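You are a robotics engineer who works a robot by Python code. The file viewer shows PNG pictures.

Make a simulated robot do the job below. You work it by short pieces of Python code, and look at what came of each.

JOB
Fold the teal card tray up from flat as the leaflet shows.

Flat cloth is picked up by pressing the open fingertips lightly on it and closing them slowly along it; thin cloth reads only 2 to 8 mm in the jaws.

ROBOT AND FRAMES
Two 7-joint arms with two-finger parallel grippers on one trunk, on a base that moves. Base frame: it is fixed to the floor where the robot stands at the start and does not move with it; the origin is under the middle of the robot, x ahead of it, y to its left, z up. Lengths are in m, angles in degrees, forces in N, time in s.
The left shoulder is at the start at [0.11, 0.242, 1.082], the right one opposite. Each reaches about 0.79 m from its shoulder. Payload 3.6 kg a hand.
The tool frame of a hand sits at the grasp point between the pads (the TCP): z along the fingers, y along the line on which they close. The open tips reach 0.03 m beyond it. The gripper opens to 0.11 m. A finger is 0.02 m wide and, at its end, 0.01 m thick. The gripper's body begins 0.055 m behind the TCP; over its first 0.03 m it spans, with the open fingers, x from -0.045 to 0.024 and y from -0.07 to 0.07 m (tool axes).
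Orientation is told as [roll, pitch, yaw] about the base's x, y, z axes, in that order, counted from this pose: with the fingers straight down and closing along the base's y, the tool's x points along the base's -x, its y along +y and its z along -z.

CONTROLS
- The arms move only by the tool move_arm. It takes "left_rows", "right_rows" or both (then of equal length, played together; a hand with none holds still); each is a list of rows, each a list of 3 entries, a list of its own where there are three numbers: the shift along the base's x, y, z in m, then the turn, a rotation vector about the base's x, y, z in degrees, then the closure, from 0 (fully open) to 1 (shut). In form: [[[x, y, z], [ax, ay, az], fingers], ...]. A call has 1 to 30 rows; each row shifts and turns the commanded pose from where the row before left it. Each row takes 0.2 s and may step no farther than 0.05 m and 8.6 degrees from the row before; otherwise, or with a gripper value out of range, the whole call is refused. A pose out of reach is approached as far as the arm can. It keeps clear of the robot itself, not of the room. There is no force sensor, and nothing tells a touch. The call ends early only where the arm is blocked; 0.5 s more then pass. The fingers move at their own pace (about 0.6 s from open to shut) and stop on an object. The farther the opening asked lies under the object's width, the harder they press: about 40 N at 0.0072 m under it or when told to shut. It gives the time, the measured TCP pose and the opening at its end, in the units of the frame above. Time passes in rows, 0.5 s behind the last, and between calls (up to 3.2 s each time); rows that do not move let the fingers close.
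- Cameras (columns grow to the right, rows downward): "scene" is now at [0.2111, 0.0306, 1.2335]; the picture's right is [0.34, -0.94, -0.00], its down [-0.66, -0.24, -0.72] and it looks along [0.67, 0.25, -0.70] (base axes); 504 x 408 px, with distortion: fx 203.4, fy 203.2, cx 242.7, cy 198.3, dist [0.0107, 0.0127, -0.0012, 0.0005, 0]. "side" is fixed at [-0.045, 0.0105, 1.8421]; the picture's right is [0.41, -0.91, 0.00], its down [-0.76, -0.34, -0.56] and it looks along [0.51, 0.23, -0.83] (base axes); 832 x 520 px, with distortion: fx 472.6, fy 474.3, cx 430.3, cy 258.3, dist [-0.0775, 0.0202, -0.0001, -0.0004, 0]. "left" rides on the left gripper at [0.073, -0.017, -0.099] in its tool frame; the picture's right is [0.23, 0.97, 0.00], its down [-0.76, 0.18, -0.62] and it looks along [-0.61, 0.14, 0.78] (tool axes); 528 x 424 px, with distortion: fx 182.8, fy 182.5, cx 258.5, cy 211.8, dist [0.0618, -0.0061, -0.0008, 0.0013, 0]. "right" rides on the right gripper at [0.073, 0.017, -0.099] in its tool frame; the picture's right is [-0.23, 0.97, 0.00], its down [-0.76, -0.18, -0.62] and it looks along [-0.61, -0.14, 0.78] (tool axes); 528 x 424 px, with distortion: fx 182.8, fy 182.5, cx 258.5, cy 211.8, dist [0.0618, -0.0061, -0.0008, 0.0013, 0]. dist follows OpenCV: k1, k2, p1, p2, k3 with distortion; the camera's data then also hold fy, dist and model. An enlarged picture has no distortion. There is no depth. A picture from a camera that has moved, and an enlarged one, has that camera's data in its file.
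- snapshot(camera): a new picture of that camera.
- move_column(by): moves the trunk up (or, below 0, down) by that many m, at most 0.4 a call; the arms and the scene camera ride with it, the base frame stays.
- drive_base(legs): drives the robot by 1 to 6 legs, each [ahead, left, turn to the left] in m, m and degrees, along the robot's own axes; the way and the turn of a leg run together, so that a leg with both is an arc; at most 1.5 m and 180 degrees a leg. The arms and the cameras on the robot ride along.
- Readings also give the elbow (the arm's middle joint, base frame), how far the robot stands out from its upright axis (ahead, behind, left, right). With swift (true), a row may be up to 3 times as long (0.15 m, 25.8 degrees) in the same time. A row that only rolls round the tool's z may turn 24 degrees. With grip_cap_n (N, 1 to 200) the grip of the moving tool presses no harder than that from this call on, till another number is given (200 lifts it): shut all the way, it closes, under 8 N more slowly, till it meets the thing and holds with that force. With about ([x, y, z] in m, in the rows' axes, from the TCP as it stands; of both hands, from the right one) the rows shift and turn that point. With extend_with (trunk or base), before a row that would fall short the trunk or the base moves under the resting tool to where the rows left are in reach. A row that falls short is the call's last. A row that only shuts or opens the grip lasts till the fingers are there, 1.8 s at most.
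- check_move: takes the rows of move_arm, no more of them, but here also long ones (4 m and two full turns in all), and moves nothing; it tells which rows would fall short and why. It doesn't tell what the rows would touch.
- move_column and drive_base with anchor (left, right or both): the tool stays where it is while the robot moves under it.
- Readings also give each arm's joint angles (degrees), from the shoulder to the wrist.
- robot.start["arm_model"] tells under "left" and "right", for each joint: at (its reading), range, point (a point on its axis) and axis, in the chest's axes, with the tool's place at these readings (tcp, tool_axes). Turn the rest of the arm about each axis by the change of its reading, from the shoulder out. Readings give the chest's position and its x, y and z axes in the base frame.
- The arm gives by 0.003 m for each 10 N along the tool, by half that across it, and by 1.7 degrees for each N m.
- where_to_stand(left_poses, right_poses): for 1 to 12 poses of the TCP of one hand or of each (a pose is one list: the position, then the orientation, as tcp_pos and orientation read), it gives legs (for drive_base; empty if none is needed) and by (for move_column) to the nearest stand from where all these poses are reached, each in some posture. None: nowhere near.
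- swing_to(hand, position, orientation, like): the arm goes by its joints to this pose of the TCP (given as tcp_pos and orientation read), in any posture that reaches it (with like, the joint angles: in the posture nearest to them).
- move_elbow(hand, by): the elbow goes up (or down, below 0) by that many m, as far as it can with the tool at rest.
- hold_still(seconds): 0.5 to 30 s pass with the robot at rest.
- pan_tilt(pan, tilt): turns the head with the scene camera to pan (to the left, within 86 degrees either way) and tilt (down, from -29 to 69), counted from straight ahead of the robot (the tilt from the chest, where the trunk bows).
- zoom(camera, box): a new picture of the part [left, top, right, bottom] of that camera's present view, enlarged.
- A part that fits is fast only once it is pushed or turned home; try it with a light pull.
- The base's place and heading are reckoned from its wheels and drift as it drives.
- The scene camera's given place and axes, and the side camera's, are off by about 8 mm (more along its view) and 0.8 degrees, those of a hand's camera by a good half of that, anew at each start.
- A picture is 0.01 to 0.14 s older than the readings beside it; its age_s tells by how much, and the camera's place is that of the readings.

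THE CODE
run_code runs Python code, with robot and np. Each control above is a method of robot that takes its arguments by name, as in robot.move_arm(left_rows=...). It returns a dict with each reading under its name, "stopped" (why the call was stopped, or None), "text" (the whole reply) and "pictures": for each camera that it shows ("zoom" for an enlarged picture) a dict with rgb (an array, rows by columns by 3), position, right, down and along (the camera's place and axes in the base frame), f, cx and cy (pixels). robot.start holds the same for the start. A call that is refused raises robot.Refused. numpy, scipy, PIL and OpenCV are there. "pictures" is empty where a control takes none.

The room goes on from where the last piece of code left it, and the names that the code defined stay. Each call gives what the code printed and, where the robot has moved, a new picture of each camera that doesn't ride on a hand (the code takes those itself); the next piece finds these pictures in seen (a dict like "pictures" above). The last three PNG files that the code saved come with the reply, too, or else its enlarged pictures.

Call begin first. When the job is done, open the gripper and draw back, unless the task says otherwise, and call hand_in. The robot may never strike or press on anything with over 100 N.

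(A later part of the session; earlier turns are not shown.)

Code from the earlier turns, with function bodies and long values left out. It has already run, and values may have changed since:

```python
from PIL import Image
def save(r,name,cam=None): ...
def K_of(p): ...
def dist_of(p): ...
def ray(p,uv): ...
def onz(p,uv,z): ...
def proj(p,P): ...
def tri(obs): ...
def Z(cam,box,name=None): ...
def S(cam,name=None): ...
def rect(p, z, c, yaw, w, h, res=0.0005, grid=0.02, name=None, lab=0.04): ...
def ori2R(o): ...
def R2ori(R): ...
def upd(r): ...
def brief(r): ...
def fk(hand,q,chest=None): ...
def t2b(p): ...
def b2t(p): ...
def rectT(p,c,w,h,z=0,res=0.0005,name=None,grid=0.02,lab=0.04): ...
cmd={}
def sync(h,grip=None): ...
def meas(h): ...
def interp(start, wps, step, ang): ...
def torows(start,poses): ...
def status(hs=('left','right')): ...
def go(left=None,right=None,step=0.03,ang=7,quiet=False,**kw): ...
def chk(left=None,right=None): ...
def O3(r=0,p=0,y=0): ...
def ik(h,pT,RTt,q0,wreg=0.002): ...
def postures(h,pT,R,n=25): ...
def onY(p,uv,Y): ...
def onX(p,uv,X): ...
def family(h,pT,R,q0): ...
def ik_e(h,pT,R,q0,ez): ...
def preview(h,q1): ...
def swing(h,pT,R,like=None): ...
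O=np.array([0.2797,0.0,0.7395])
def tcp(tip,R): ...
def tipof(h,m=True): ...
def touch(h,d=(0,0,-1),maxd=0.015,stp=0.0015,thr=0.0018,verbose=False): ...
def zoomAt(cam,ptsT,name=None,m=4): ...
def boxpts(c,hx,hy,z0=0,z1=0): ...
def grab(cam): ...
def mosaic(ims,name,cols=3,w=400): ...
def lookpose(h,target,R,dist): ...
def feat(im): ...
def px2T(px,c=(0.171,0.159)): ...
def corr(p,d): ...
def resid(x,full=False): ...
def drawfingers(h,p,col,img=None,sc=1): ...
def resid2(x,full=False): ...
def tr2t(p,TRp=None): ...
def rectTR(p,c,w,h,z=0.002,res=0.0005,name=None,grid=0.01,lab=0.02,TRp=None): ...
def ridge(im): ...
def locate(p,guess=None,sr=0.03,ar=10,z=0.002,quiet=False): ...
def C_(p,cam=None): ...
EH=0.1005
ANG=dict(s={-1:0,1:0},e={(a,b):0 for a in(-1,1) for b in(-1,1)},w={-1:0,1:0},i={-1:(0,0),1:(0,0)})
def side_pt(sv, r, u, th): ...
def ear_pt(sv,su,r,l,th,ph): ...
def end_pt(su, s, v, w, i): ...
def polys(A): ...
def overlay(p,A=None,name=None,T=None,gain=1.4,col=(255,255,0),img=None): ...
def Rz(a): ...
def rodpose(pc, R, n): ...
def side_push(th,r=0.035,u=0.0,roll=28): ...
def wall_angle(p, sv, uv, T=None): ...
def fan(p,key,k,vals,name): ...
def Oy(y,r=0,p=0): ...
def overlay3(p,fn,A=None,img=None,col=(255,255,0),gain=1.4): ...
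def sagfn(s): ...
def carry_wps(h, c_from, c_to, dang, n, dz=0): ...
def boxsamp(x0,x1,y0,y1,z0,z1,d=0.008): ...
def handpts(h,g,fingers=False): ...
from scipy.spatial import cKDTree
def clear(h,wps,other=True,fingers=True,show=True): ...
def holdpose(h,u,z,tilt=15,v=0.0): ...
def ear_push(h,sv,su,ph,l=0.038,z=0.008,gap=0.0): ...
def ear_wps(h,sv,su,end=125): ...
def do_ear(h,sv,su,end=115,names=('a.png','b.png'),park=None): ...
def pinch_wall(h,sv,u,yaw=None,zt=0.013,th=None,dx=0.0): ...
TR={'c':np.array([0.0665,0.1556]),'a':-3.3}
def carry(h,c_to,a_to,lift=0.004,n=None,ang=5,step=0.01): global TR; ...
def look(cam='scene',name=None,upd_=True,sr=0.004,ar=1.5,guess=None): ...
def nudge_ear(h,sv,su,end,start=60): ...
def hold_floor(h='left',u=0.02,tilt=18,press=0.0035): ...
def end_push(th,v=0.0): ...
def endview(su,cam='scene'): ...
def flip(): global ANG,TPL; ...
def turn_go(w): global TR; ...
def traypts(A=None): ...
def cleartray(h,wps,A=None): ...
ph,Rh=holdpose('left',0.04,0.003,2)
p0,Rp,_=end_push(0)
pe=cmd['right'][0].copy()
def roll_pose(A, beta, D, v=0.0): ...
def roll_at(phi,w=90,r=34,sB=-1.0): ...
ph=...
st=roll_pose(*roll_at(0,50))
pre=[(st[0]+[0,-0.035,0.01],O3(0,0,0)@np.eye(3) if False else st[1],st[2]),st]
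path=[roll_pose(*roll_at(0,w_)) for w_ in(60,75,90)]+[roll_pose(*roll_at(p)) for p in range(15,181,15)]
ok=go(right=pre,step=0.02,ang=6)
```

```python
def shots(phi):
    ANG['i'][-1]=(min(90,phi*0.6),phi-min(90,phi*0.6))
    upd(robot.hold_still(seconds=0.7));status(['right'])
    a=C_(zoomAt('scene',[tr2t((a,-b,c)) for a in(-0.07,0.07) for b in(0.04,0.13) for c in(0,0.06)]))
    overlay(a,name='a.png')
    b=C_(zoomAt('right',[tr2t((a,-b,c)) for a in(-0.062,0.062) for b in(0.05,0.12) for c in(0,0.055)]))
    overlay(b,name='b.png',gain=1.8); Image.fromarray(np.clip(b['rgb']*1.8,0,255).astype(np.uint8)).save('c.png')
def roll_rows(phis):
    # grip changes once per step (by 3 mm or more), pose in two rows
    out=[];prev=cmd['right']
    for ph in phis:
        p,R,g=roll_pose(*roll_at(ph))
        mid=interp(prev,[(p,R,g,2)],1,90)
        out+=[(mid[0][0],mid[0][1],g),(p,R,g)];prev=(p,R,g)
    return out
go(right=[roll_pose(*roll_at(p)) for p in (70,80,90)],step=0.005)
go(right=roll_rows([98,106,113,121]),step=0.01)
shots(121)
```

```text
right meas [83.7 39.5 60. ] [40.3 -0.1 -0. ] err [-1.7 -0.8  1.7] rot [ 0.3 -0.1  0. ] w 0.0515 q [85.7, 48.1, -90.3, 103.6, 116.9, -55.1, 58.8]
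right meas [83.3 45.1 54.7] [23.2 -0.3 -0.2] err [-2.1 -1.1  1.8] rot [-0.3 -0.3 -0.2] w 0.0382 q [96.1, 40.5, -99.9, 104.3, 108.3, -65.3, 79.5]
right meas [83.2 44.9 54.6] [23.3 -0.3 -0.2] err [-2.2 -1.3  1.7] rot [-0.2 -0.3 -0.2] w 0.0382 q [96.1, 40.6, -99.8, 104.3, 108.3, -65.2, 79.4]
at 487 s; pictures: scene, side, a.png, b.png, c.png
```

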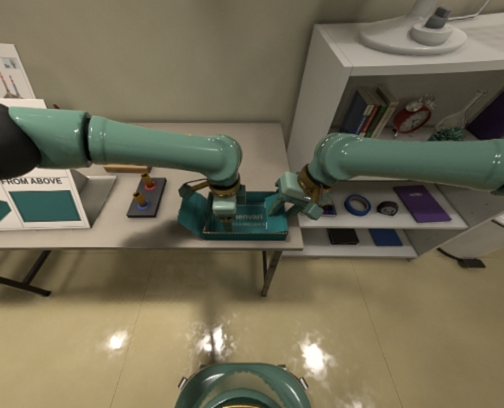

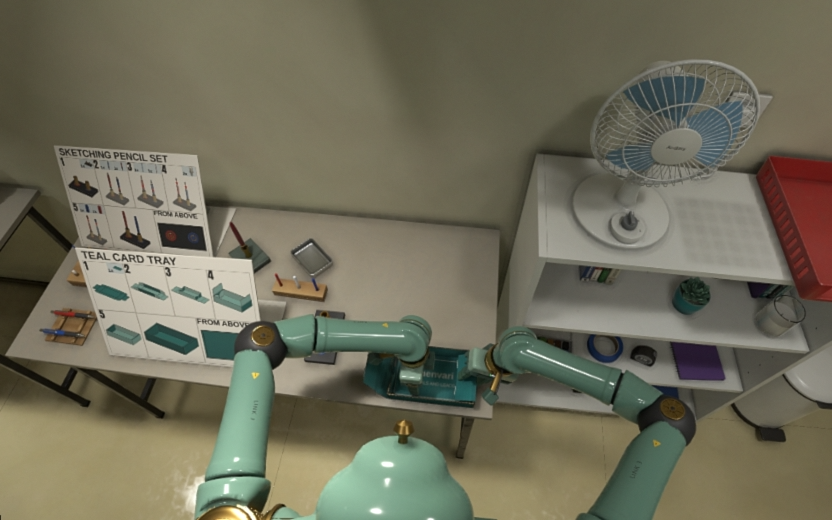

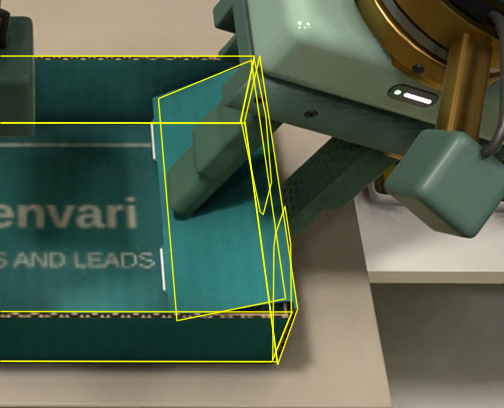

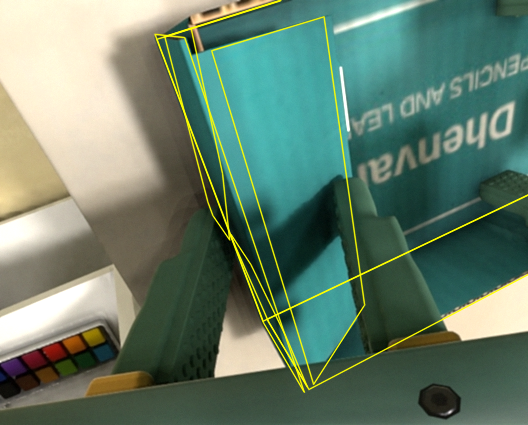

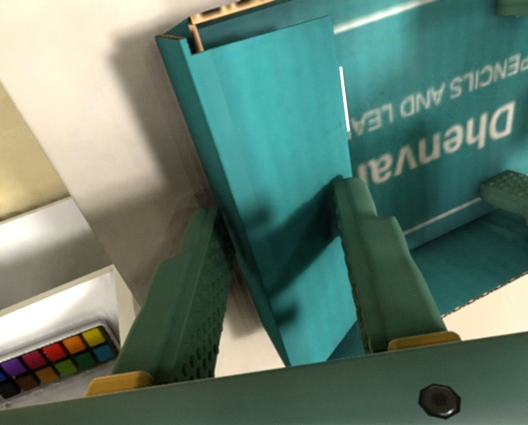

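```python
go(right=roll_rows([129,137,144,151,158,165]),step=0.01)
shots(165)
```

```text
right meas [85.5 49.6 49.1] [ 0.6 -0.2  0.1] err [0.1 1.4 3.2] rot [ 0.6 -0.2  0.1] w 0.0164 q [105.2, 26.4, -109.8, 99.7, 111.1, -83.1, 98.1]
right meas [85.5 49.4 49.1] [ 0.6 -0.3  0.1] err [0.1 1.2 3.2] rot [ 0.6 -0.3  0.1] w 0.0165 q [105.2, 26.4, -109.8, 99.7, 111.1, -83.1, 98.0]
at 491 s; pictures: scene, side, a.png, b.png, c.png
```

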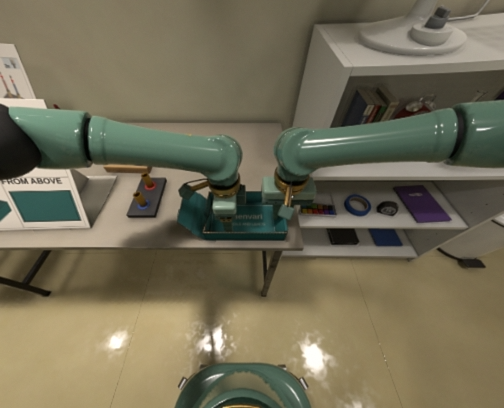

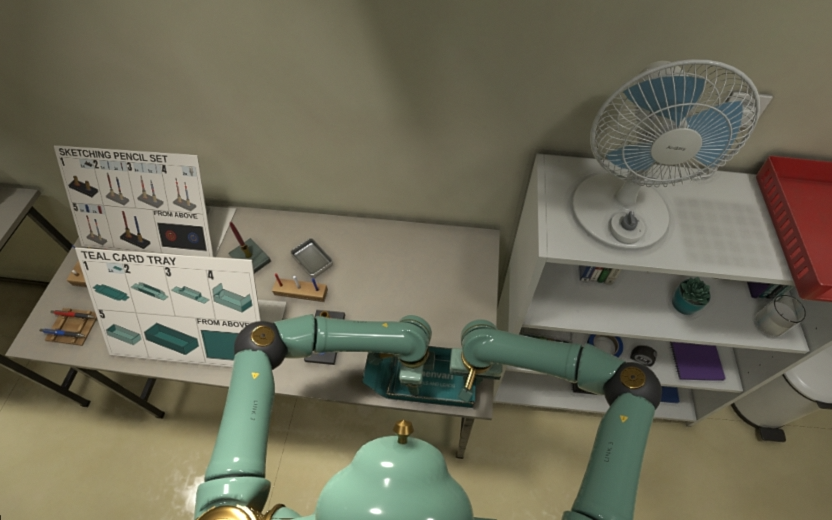

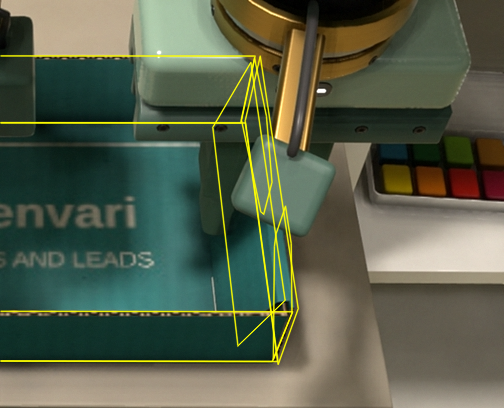

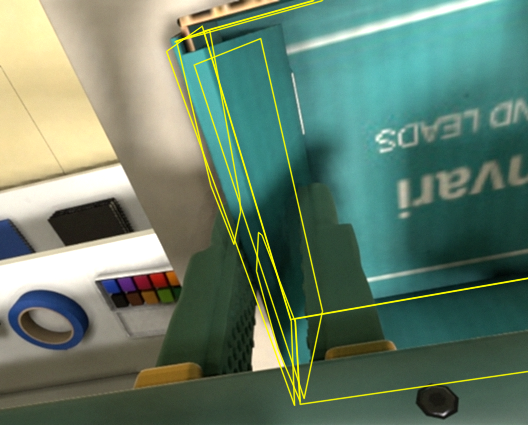

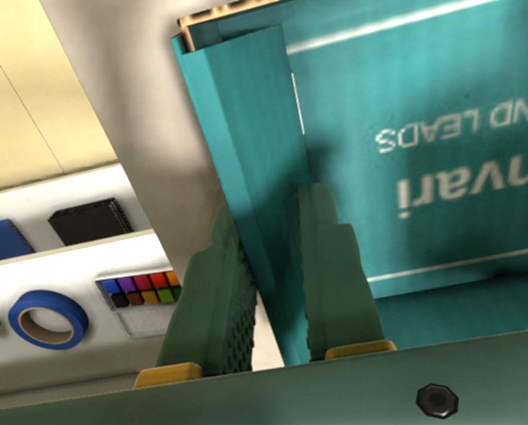

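```python
def bright(p,name,g=2.0): Image.fromarray(np.clip(p['rgb']*g,0,255).astype(np.uint8)).save(name)
b=C_(zoomAt('right',[tr2t((a,-b,c)) for a in(-0.064,-0.02) for b in(0.07,0.105) for c in(0,0.05)]));bright(b,'a.png')
a=C_(zoomAt('scene',[tr2t((a,-b,c)) for a in(-0.064,-0.02) for b in(0.06,0.105) for c in(0,0.05)]));bright(a,'b.png')
c=C_(zoomAt('left',[tr2t((a,-b,c)) for a in(-0.064,0.064) for b in(0.06,0.105) for c in(0,0.05)]));bright(c,'c.png')
```

```text
at 491 s; pictures: a.png, b.png, c.png
```

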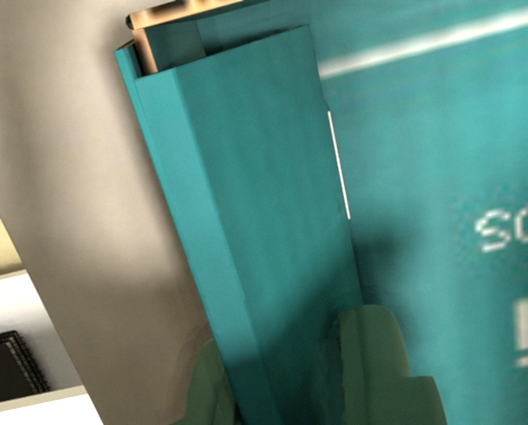

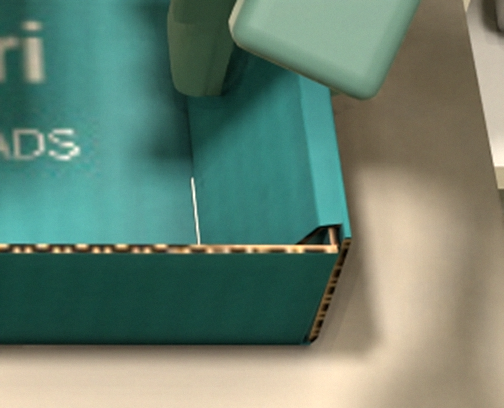

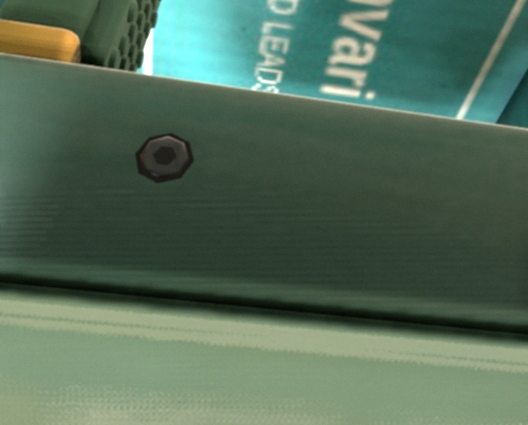

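```python
def tr_inv(p):
    a=np.radians(TR['a']); d=np.array(p[:2])-TR['c']; return np.array([d[0]*np.cos(a)+d[1]*np.sin(a),-d[0]*np.sin(a)+d[1]*np.cos(a),p[2]])
print('tab',tr_inv(b2t(onz(a,(195,210),O[2]+0.003)[0])),tr_inv(b2t(onz(b,(339,165),O[2]+0.003)[0])))
def squeeze(D,zA,sB=-1.0,Dpos=None,n=4,**kw):
    Dp=D if Dpos is None else Dpos
    p,R,_=roll_pose((sB+Dp,zA),90,Dp); g=1-D/110
    go(right=[((cmd['right'][0]+p)/2,R,g),(p,R,g),(p,R,g,n)],**kw)
def closeups():
    b=C_(zoomAt('right',[tr2t((a,-b,c)) for a in(-0.064,-0.02) for b in(0.07,0.105) for c in(0,0.05)]));bright(b,'a.png')
    a=C_(zoomAt('scene',[tr2t((a,-b,c)) for a in(-0.064,-0.0) for b in(0.06,0.105) for c in(0,0.05)]));bright(a,'b.png')
    return a,b
squeeze(11,18.0,Dpos=12.5)
a,b=closeups()
```

```text
tab [-0.0305 -0.0772  0.003 ] [-0.0349 -0.0772  0.003 ]
right meas [83.6 48.2 48.9] [ 0.7 -0.2 -0. ] err [-1.8  1.3  0.9] rot [ 0.7 -0.2  0. ] w 0.0146 q [105.2, 26.6, -109.7, 99.9, 111.0, -83.1, 97.9]
at 492 s; pictures: scene, side, a.png, b.png
```

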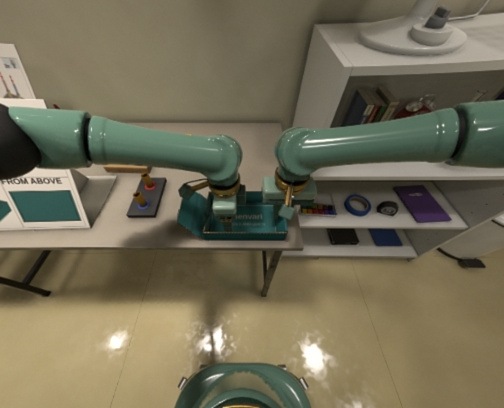

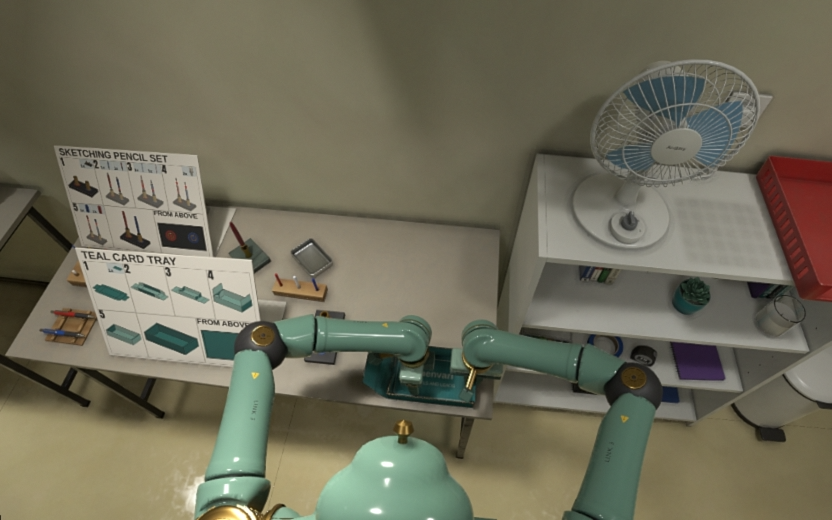

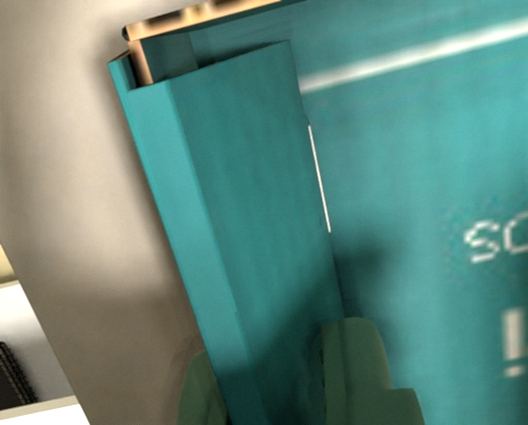

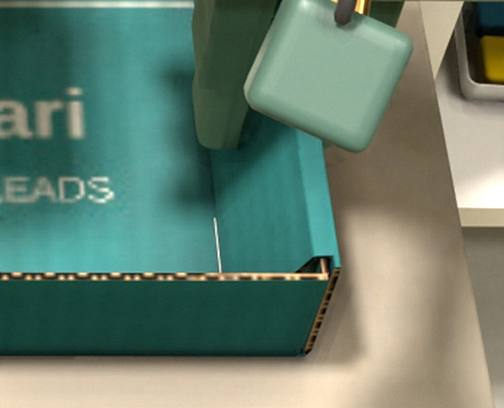

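```python
def onV(p,uv,v):
    o=tr_inv(b2t(p['position'])); d=tr_inv(b2t(p['position']+ray(p,uv)[0]))-o
    q=o+d*(v-o[0])/d[0]; return np.round([(q[1]+EH)*1000,q[2]*1000],1)
for n,uv,v in[('strip outer',(127,91),-0.0587),('strip inner',(167,82),-0.0587),('flap tip',(288,41),-0.0556),('wall top out',(109,63),-0.062),('wall top in',(129,54),-0.062),('side top end',(127,30),-0.0622),('tab a',(310,126),-0.042),('tab b',(329,232),-0.0225)]:
    print(n,onV(b,uv,v))
for n,uv,v in[('strip outer',(335,260),-0.0587),('strip inner',(312,256),-0.0587),('side top end',(327,277),-0.0615),('wall top',(338,270),-0.062),('wall foot',(307,350),-0.062),('tab b',(215,218),-0.0225)]:
    print(n,onV(a,uv,v))
b2=C_(zoomAt('right',[tr2t((a_,-b_,c)) for a_ in(-0.064,-0.05) for b_ in(0.09,0.103) for c in(0.04,0.05)]));bright(b2,'a.png')
a2=C_(zoomAt('scene',[tr2t((a_,-b_,c)) for a_ in(0.03,0.064) for b_ in(0.06,0.105) for c in(0,0.05)]));bright(a2,'b.png')
status()
```

```text
strip outer [ 0.1 43.7]
strip inner [ 5.5 45.6]
flap tip [19.3  1.8]
wall top out [-0.4 45.6]
wall top in [ 1.  40.1]
side top end [-11.7 -23.4]
tab a [20.2  0.5]
tab b [19.8  0.1]
strip outer [ 1.4 46.2]
strip inner [ 7.1 48.1]
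side top end [ 3.1 43. ]
wall top [ 1.3 47.4]
wall foot [2.  5.7]
tab b [20.9  2.7]
left meas [ 86.4 182.7  33.1] [  0.1  -1.8 -90.2] err [ 0.7 -0.5  4.6] rot [ 0.2 -0.1  0. ] w 0.0713 q [103.1, 14.5, -110.1, 90.5, 111.5, -80.1, 8.6]
right meas [83.6 48.2 48.9] [ 0.7 -0.2 -0. ] err [-1.8  1.3  0.9] rot [ 0.7 -0.2  0. ] w 0.0146 q [105.2, 26.6, -109.7, 99.9, 111.0, -83.1, 97.9]
at 492 s; pictures: a.png, b.png
```

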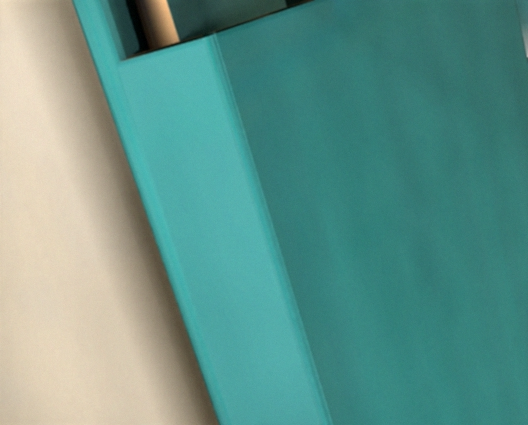

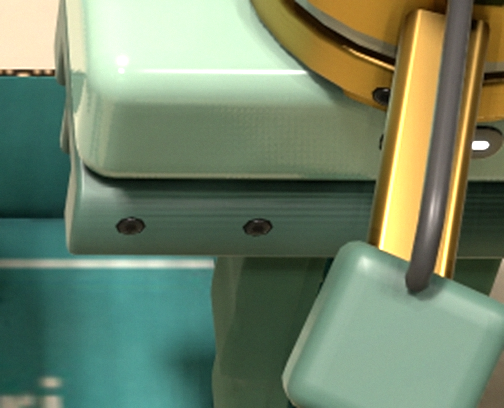

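```python
def pinchpose(beta,Dpos,zB,Dcmd,sB=-1.0):
    b=np.radians(beta); A=np.array([sB,zB])+Dpos*np.array([np.sin(b),np.cos(b)])
    p,R,_=roll_pose(A,beta,Dpos); return p,R,1-Dcmd/110
go(right=[pinchpose(87,12.5,18,7),pinchpose(84,12,18,7),pinchpose(84,11.5,18,7)+(4,)])
a,b=closeups()
```

```text
right meas [85.3 43.6 49.9] [ 6.2 -0.1  0.2] err [-0.1  0.3  1.5] rot [ 0.2 -0.1  0.2] w 0.0103 q [103.3, 31.1, -107.2, 101.8, 109.3, -78.9, 93.6]
at 493 s; pictures: scene, side, a.png, b.png
```

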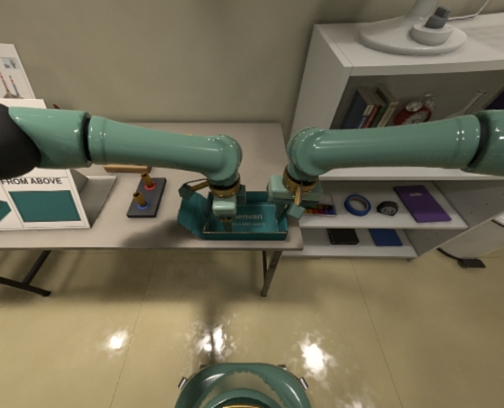

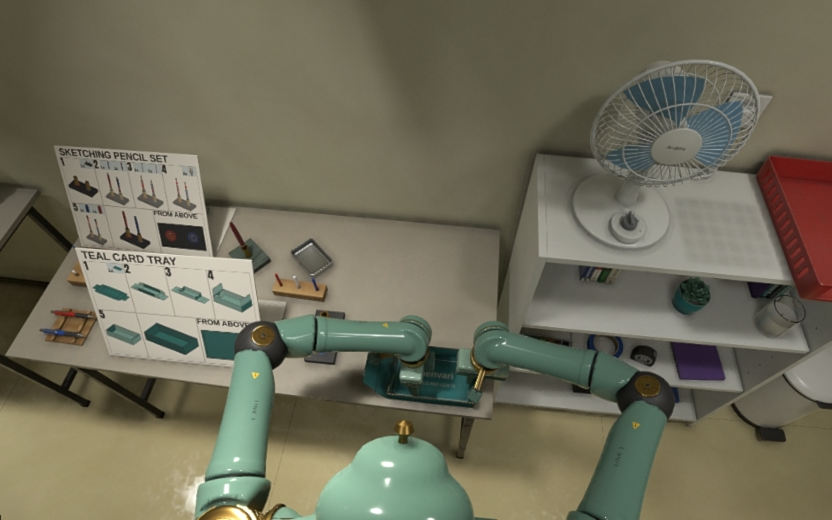

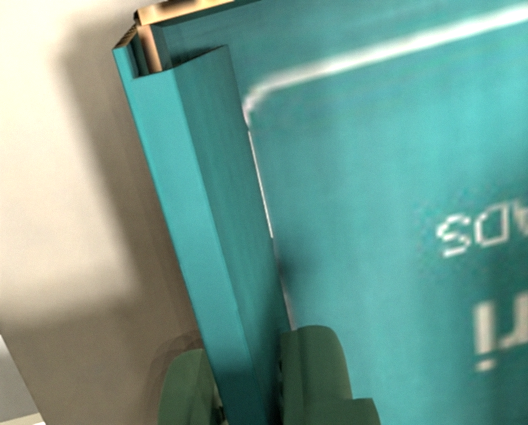

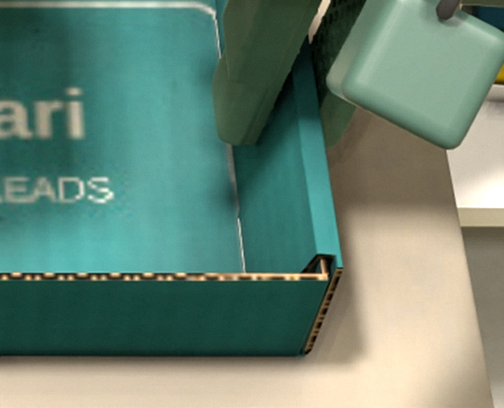

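```python
go(right=[pinchpose(85,10,18,3),pinchpose(86,8.5,18,3),pinchpose(86,8,18,3)+(4,)])
a,b=closeups()
```

```text
right meas [85.2 44.1 50.1] [ 4.7 -0.1  0.1] err [-0.2  1.6  1.9] rot [ 0.7 -0.1  0.1] w 0.0104 q [103.8, 30.2, -107.9, 101.6, 109.6, -80.0, 94.8]
at 495 s; pictures: scene, side, a.png, b.png
```

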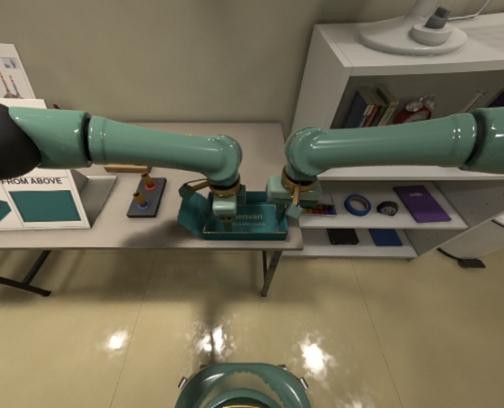

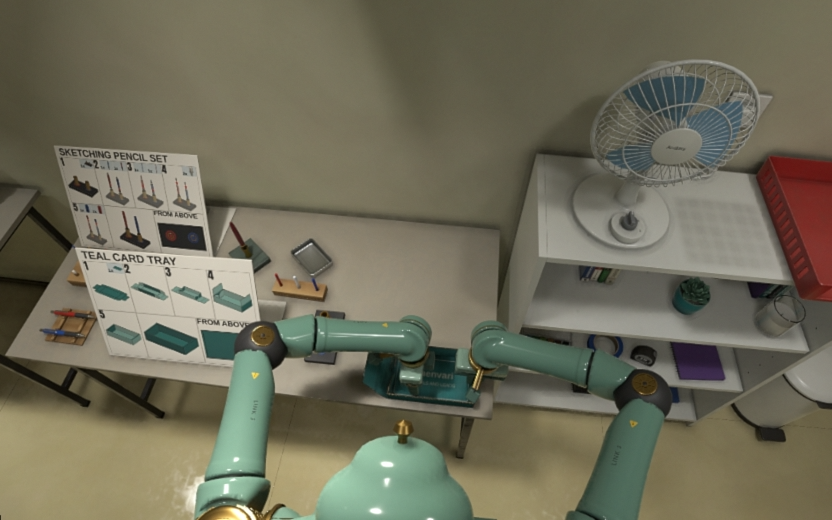

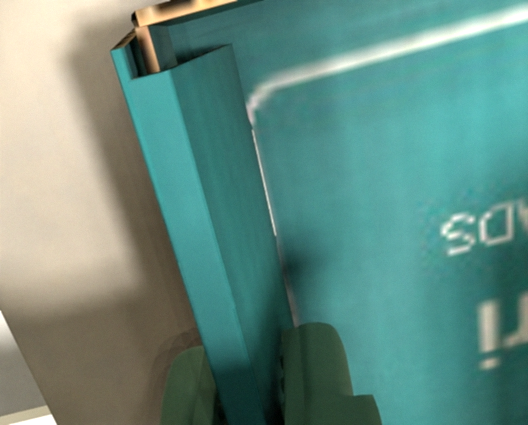

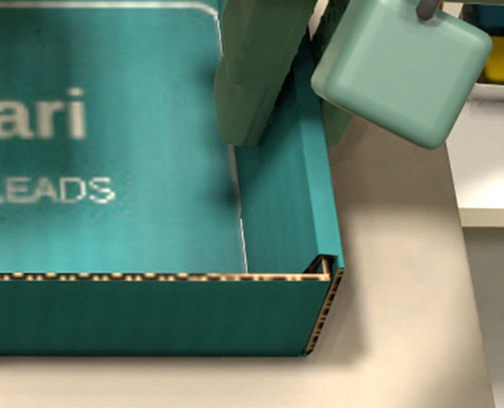

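```python
go(right=[pinchpose(86,10.5,18,10.5)+(3,)],quiet=True)
go(right=[pinchpose(88,13,18,15.5),pinchpose(90,15.5,18,15.5)+(3,)])
a,b=closeups();bright(a,'c.png')
go(right=[pinchpose(90,15.5,4.5,15.5)+(5,)])
a,b=closeups()
```

```text
right meas [84.4 47.1 49.4] [0. 0. 0.] err [-1.  -1.3  1.4] rot [0. 0. 0.] w 0.0162 q [105.4, 26.2, -109.9, 99.5, 111.6, -83.8, 98.2]
right meas [83.9 47.3 36.7] [ 0.1  0.  -0. ] err [-1.5 -1.1  2.2] rot [ 0.1 -0.   0. ] w 0.0156 q [103.7, 26.0, -110.2, 98.8, 109.6, -82.6, 97.8]
at 499 s; pictures: scene, side, c.png, a.png, b.png
```

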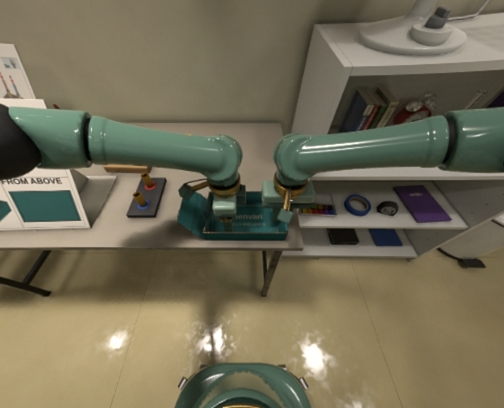

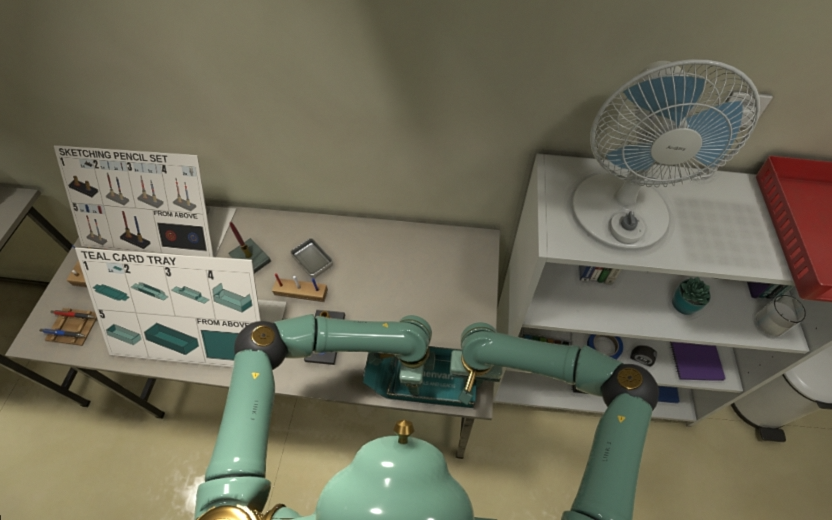

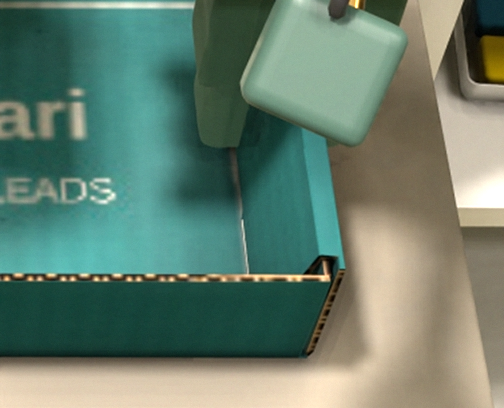

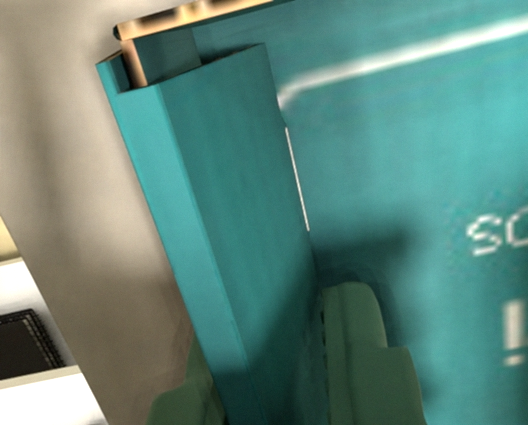

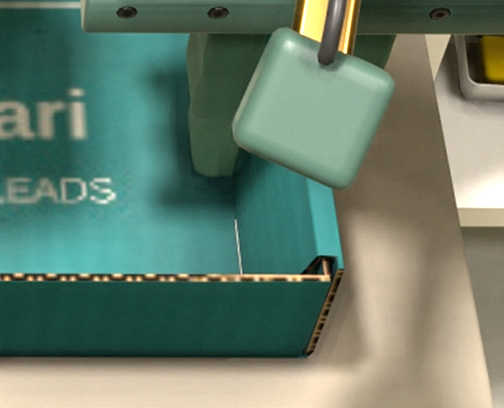

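```python
go(right=[pinchpose(90,13,4.5,11),pinchpose(90,11,4.5,7),pinchpose(90,9,4.5,3),pinchpose(90,7.5,4.5,3),pinchpose(90,7.5,4.5,3)+(4,)])
a,b=closeups()
```

```text
right meas [82.5 43.4 35.8] [ 0.1 -0.1 -0. ] err [-2.9 -1.   1.3] rot [ 0.1 -0.1  0. ] w 0.0057 q [103.7, 26.7, -110.2, 99.2, 109.5, -82.5, 97.5]
at 501 s; pictures: scene, side, a.png, b.png
```

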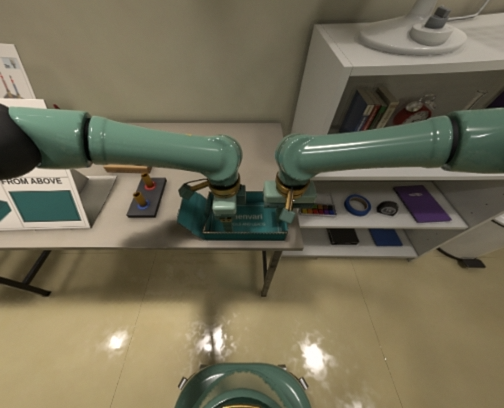

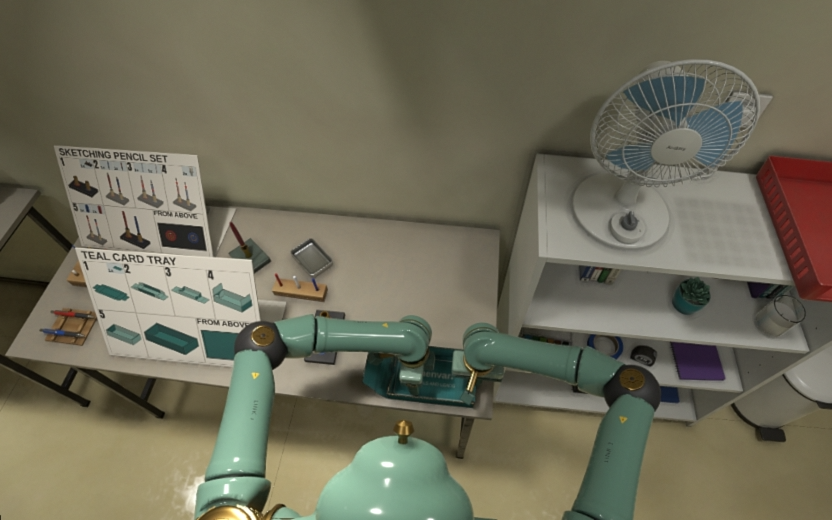

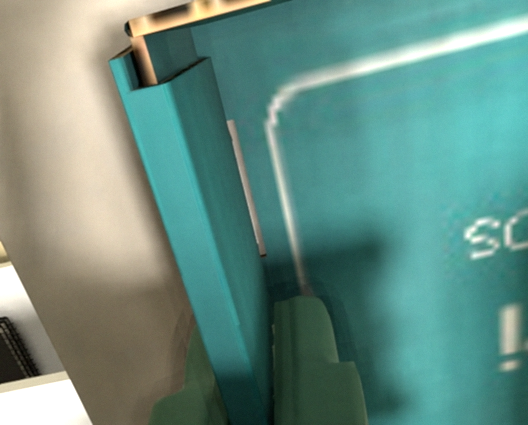

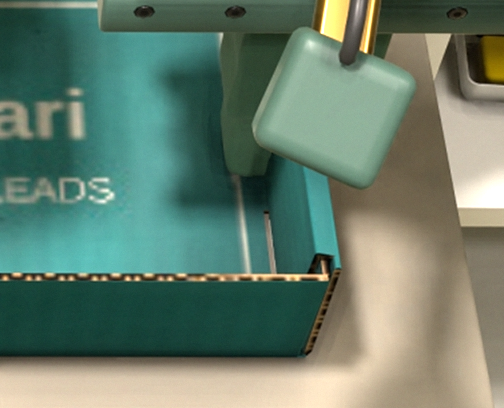

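```python
go(right=[(None,None,1-9/110),(None,None,1-9/110,2),(None,None,1-16/110),(None,None,1-30/110,3),(None,None,None,3)])
upd(robot.hold_still(seconds=3))
a,b=closeups()
go(right=[(cmd['right'][0]+[0,0,0.07],None,None),((0.04,-0.08,0.13),O3(0,0,45),0)],step=0.015)
upd(robot.hold_still(seconds=2))
ANG['i'][-1]=(90,90)
look('scene')
a=C_(zoomAt('scene',[tr2t((a,-b,c)) for a in(-0.07,0.07) for b in(0.04,0.13) for c in(0,0.06)]));bright(a,'c.png',1.7)
```

```text
right meas [82.9 44.5 35.1] [-0.  -0.1  0. ] err [-2.5  0.   0.6] rot [-0.  -0.1  0. ] w 0.0301 q [103.7, 26.5, -110.3, 99.1, 109.4, -82.6, 97.7]
right meas [ 36.6 -83.6 131.8] [-0.  -0.5 45.4] err [-3.4 -3.6  1.8] rot [ 0.4 -0.4  0.4] w 0.1097 q [112.0, 54.8, -102.9, 120.7, 120.1, -98.0, 50.5]
tray [ 85.3 142.9] -0.0 score 0.65
at 511 s; pictures: scene, side, a.png, b.png, c.png
```

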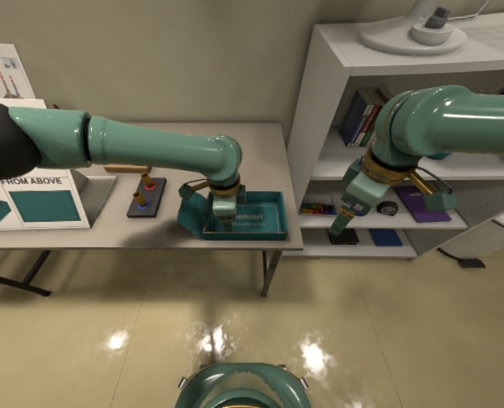

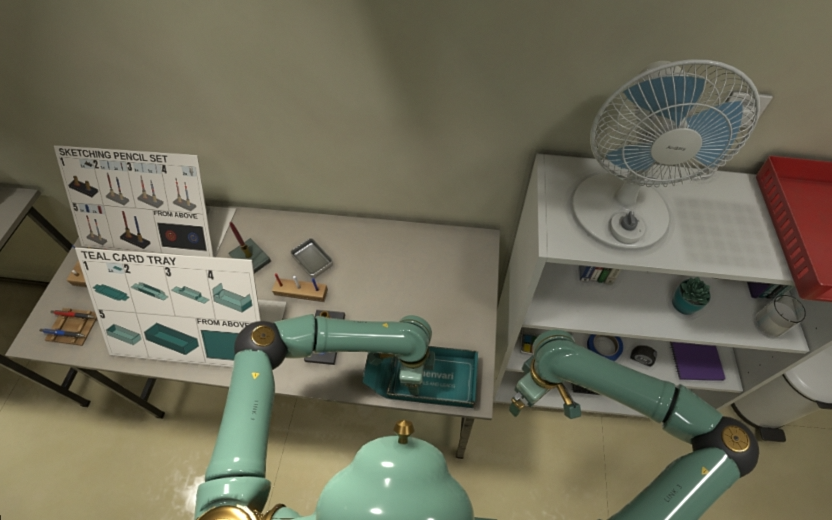

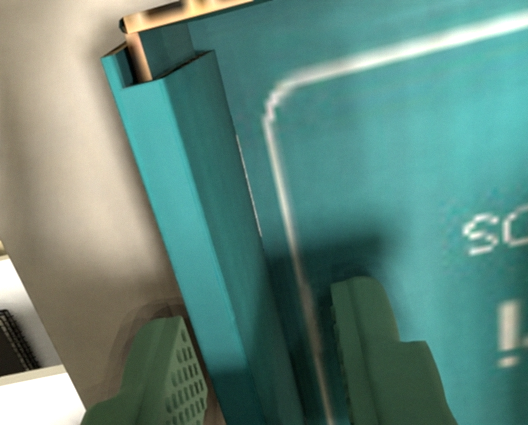

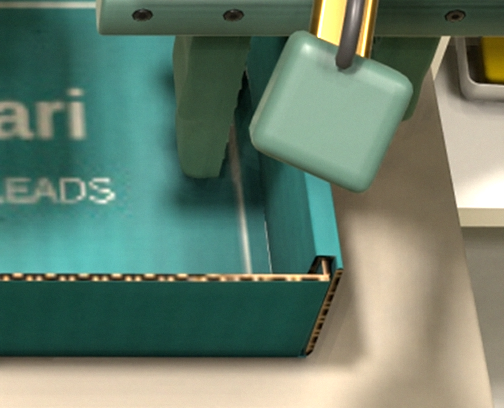

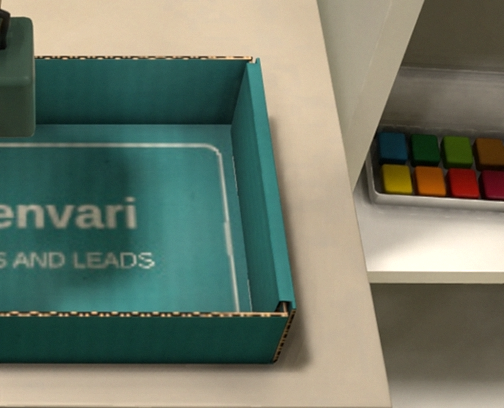

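```python
go(left=[(cmd['left'][0]+[0,0.0,0.075],None,None)],step=0.02,quiet=True)
go(right=[((-0.04,-0.14,0.12),O3(10,0,20),0.5)],quiet=True)
look('scene')
ANG['s']={-1:88,1:87}
pinch_wall('left',-1,0.0,dx=-0.0015)
w=carry_wps('left',TR['c'],(0.076,0.146),-180-TR['a'],12)
w=[(cmd['left'][0]+[0,0,0.03],None,None)]+[(p+[0,0,0.03],R,g) for p,R,g in w]+[w[-1]]
clear('left',w);chk(left=w)
```

```text
tray [ 85.3 142.9] -0.0 score 0.77
left clear mm {'shelf': 217, 'holder': 192, 'posts': 166, 'leaflet': 268, 'table': 13, 'other': 174}
left meas [ 23.2 143.5  40.8] [  0.    0.1 -89.9] err [ 0.9  0.5 -2.2] rot [0.1 0.  0.1] w 0.0011 q [106.8, 7.9, -112.9, 99.3, 111.2, -79.8, 23.5]
left clear mm {'shelf': 104, 'holder': 158, 'posts': 138, 'leaflet': 260, 'table': 13, 'other': 175}
every row is in reach
at 519 s; pictures: scene, side, 639_zoom.png
```

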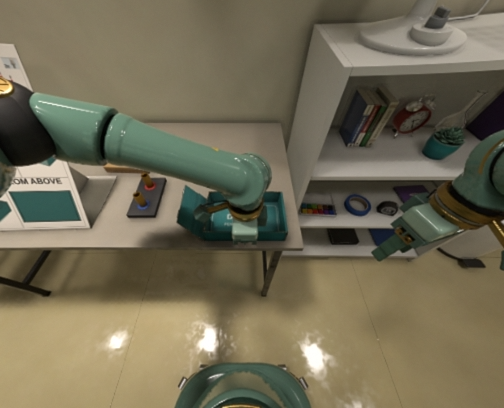

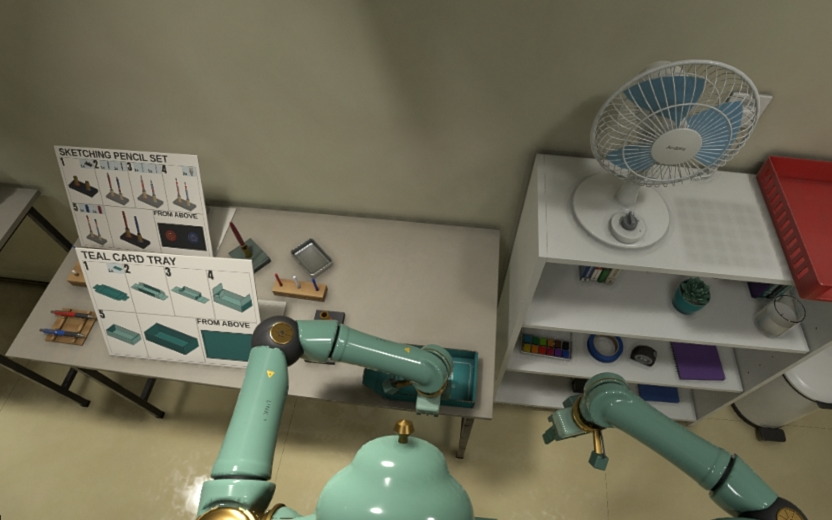

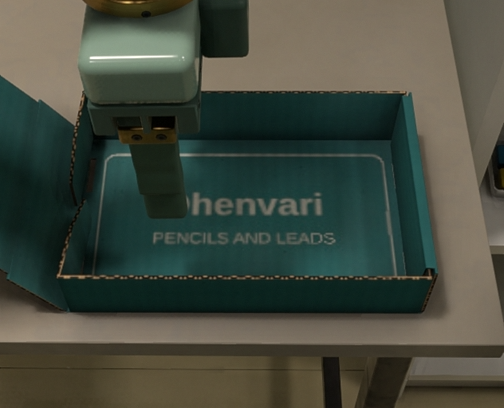

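```python
if turn_go(w):
    TR={'c':np.array([0.078,0.144]),'a':0}
    upd(robot.hold_still(seconds=1))
    zz=look('scene',sr=0.008,ar=3);overlay(zz,name='a.png');
    overlay(endview(-1,'side'),name='b.png');
```

```text
left meas [140.4 146.3  71.5] [ 0.2  0.1 90. ] err [ 1.3  0.3 -1.5] rot [-0.1  0.2 -0. ] w 0.0013 q [91.1, 5.7, -84.7, 71.1, 111.0, -108.4, -170.8]
left meas [138.6 146.1  42. ] [ 0.3  0.1 90.1] err [-0.4  0.1 -1.5] rot [-0.1  0.3  0.1] w 0.0013 q [86.1, 4.9, -82.3, 69.1, 105.5, -108.0, -172.7]
left meas [ 70.  260.3 168.1] [  0.1  -0.2 -89.7] err [-0.   0.3 -1.9] rot [-0.2 -0.1  0.3] w 0.0719 q [128.1, 27.3, -116.3, 106.4, 130.7, -83.4, 5.3]
tray [ 78.7 146.5] -0.0 score 0.85
at 540 s; pictures: scene, side, a.png, b.png
```

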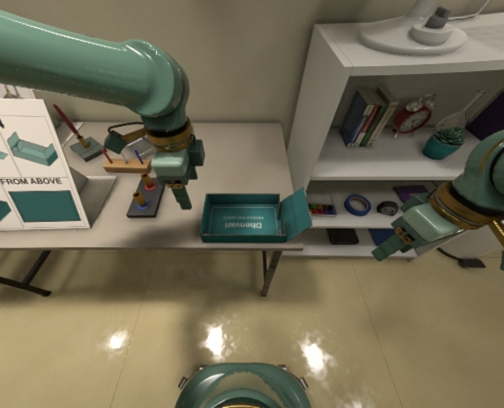

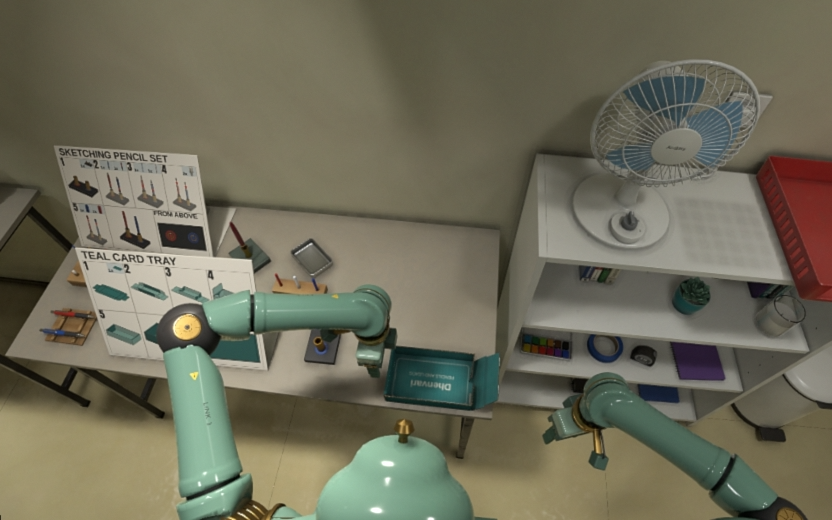

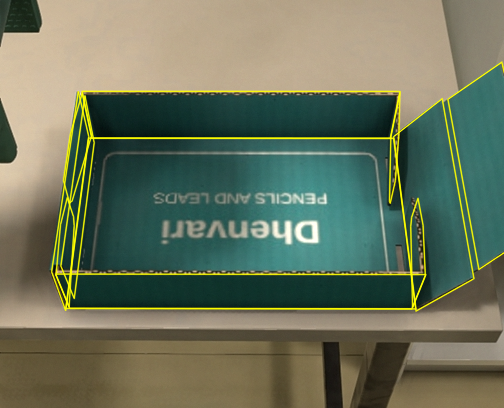

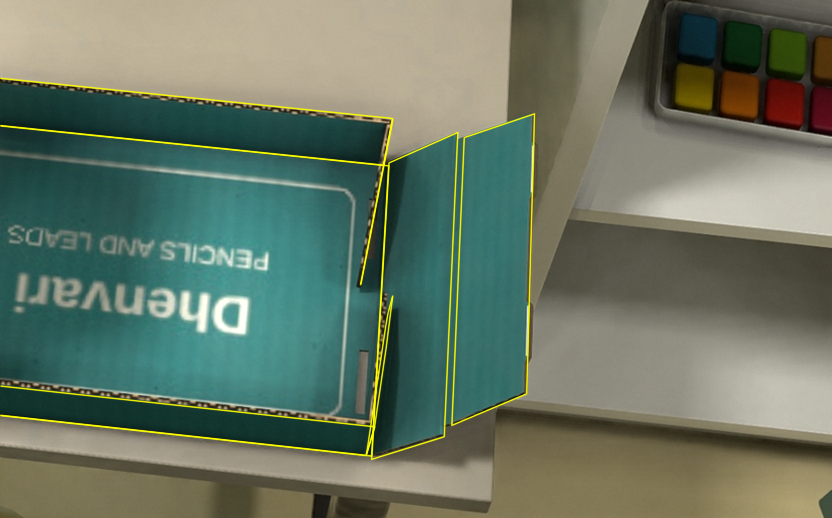

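```python
ph,Rh=holdpose('left',0.04,0.003,6)
go(left=[(ph+[0,0,0.10],Rh,0.35)],quiet=True)
hold_floor(u=0.04,tilt=6)
look('scene')
st=roll_pose(*roll_at(0,50))
pre=[(st[0]+[0,-0.035,0.01],st[1],st[2]),st]
path=[roll_pose(*roll_at(0,w_)) for w_ in(60,75,90)]+[roll_pose(*roll_at(p)) for p in range(15,181,15)]
clear('right',pre+path);print(cleartray('right',pre));chk(right=pre+path)
ok=go(right=pre,step=0.02,ang=6)
if ok:
    go(right=[roll_pose(*roll_at(0,w_)) for w_ in range(55,91,5)]+[roll_pose(*roll_at(p)) for p in range(10,91,10)],step=0.006)
    ANG['w'][-1]=90
    shots(90)
```

```text
left clear mm {'shelf': 233, 'holder': 132, 'posts': 112, 'leaflet': 242, 'table': 10, 'other': 242}
touch left tip [ 80.9 186.4   3. ] press mm 2.5
left meas [ 80.8 189.5  32.7] [  0.1  -5.9 -90. ] err [ 2.1 -0.1  3.4] rot [ 0.1 -0.1  0. ] w 0.0714 q [109.3, 15.7, -118.3, 94.6, 112.5, -67.0, 4.2]
tray [ 78.6 146.4] -0.2 score 0.66
right clear mm {'shelf': 114, 'holder': 281, 'posts': 288, 'leaflet': 427, 'table': 12, 'other': 26}
70
every row is in reach
right meas [ 76.7 -54.7  68.3] [40.2  0.   0. ] err [-1.2  0.1  0.5] rot [ 0.2 -0.   0.2] w 0.0521 q [95.6, 61.1, -101.5, 104.1, 133.0, -55.9, 40.6]
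right meas [77.4 42.9 61. ] [40.3  0.   0. ] err [-0.8 -1.7  2.7] rot [ 0.3 -0.   0.2] w 0.052 q [96.0, 47.4, -104.2, 105.0, 120.4, -45.8, 54.8]
right meas [77.4 42.9 61. ] [40.2  0.   0. ] err [-0.8 -1.7  2.7] rot [ 0.2 -0.   0.2] w 0.052 q [96.0, 47.4, -104.2, 105.1, 120.4, -45.8, 54.8]
at 558 s; pictures: scene, side, a.png, b.png, c.png
```

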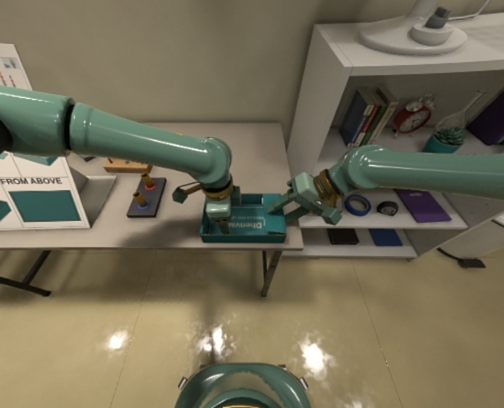

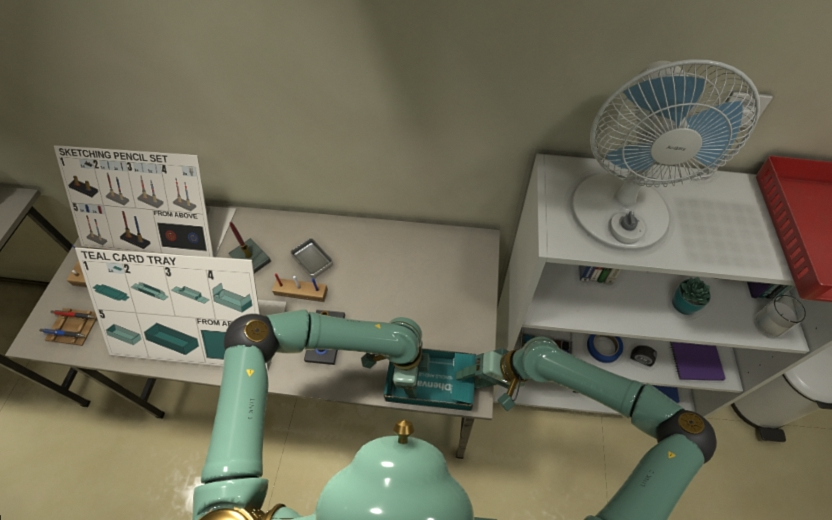

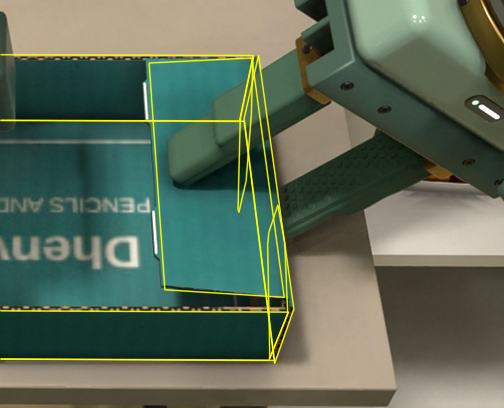

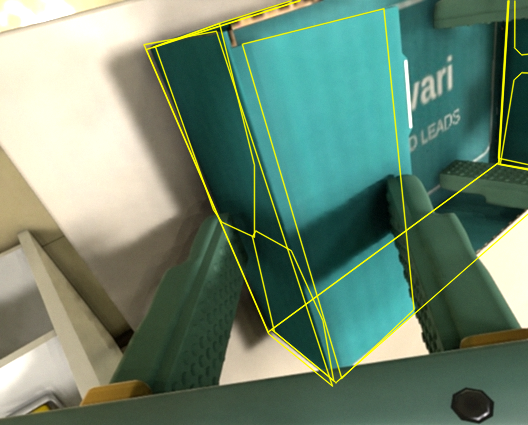

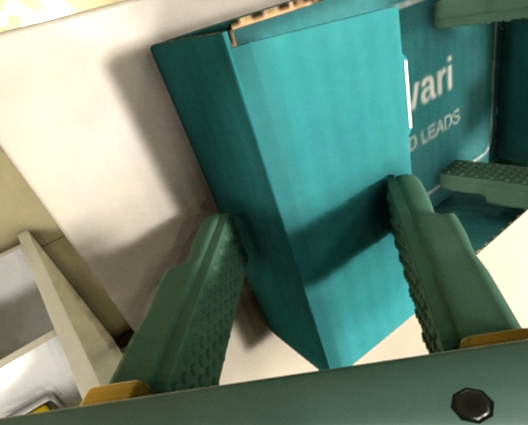

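```python
go(right=roll_rows([98,106,113,121,129,137,144,151]),step=0.01)
shots(151)
```

```text
right meas [76.6 51.6 48.6] [ 7.5 -0.2 -0.2] err [-1.7 -0.8  1.2] rot [ 0.  -0.2  0. ] w 0.023 q [112.9, 27.4, -120.1, 103.3, 111.5, -65.0, 90.8]
right meas [76.6 51.6 48.6] [ 7.8 -0.1 -0.1] err [-1.7 -0.8  1.2] rot [ 0.3 -0.1  0.1] w 0.023 q [112.9, 27.4, -120.1, 103.3, 111.5, -64.9, 90.7]
at 562 s; pictures: scene, side, a.png, b.png, c.png
```

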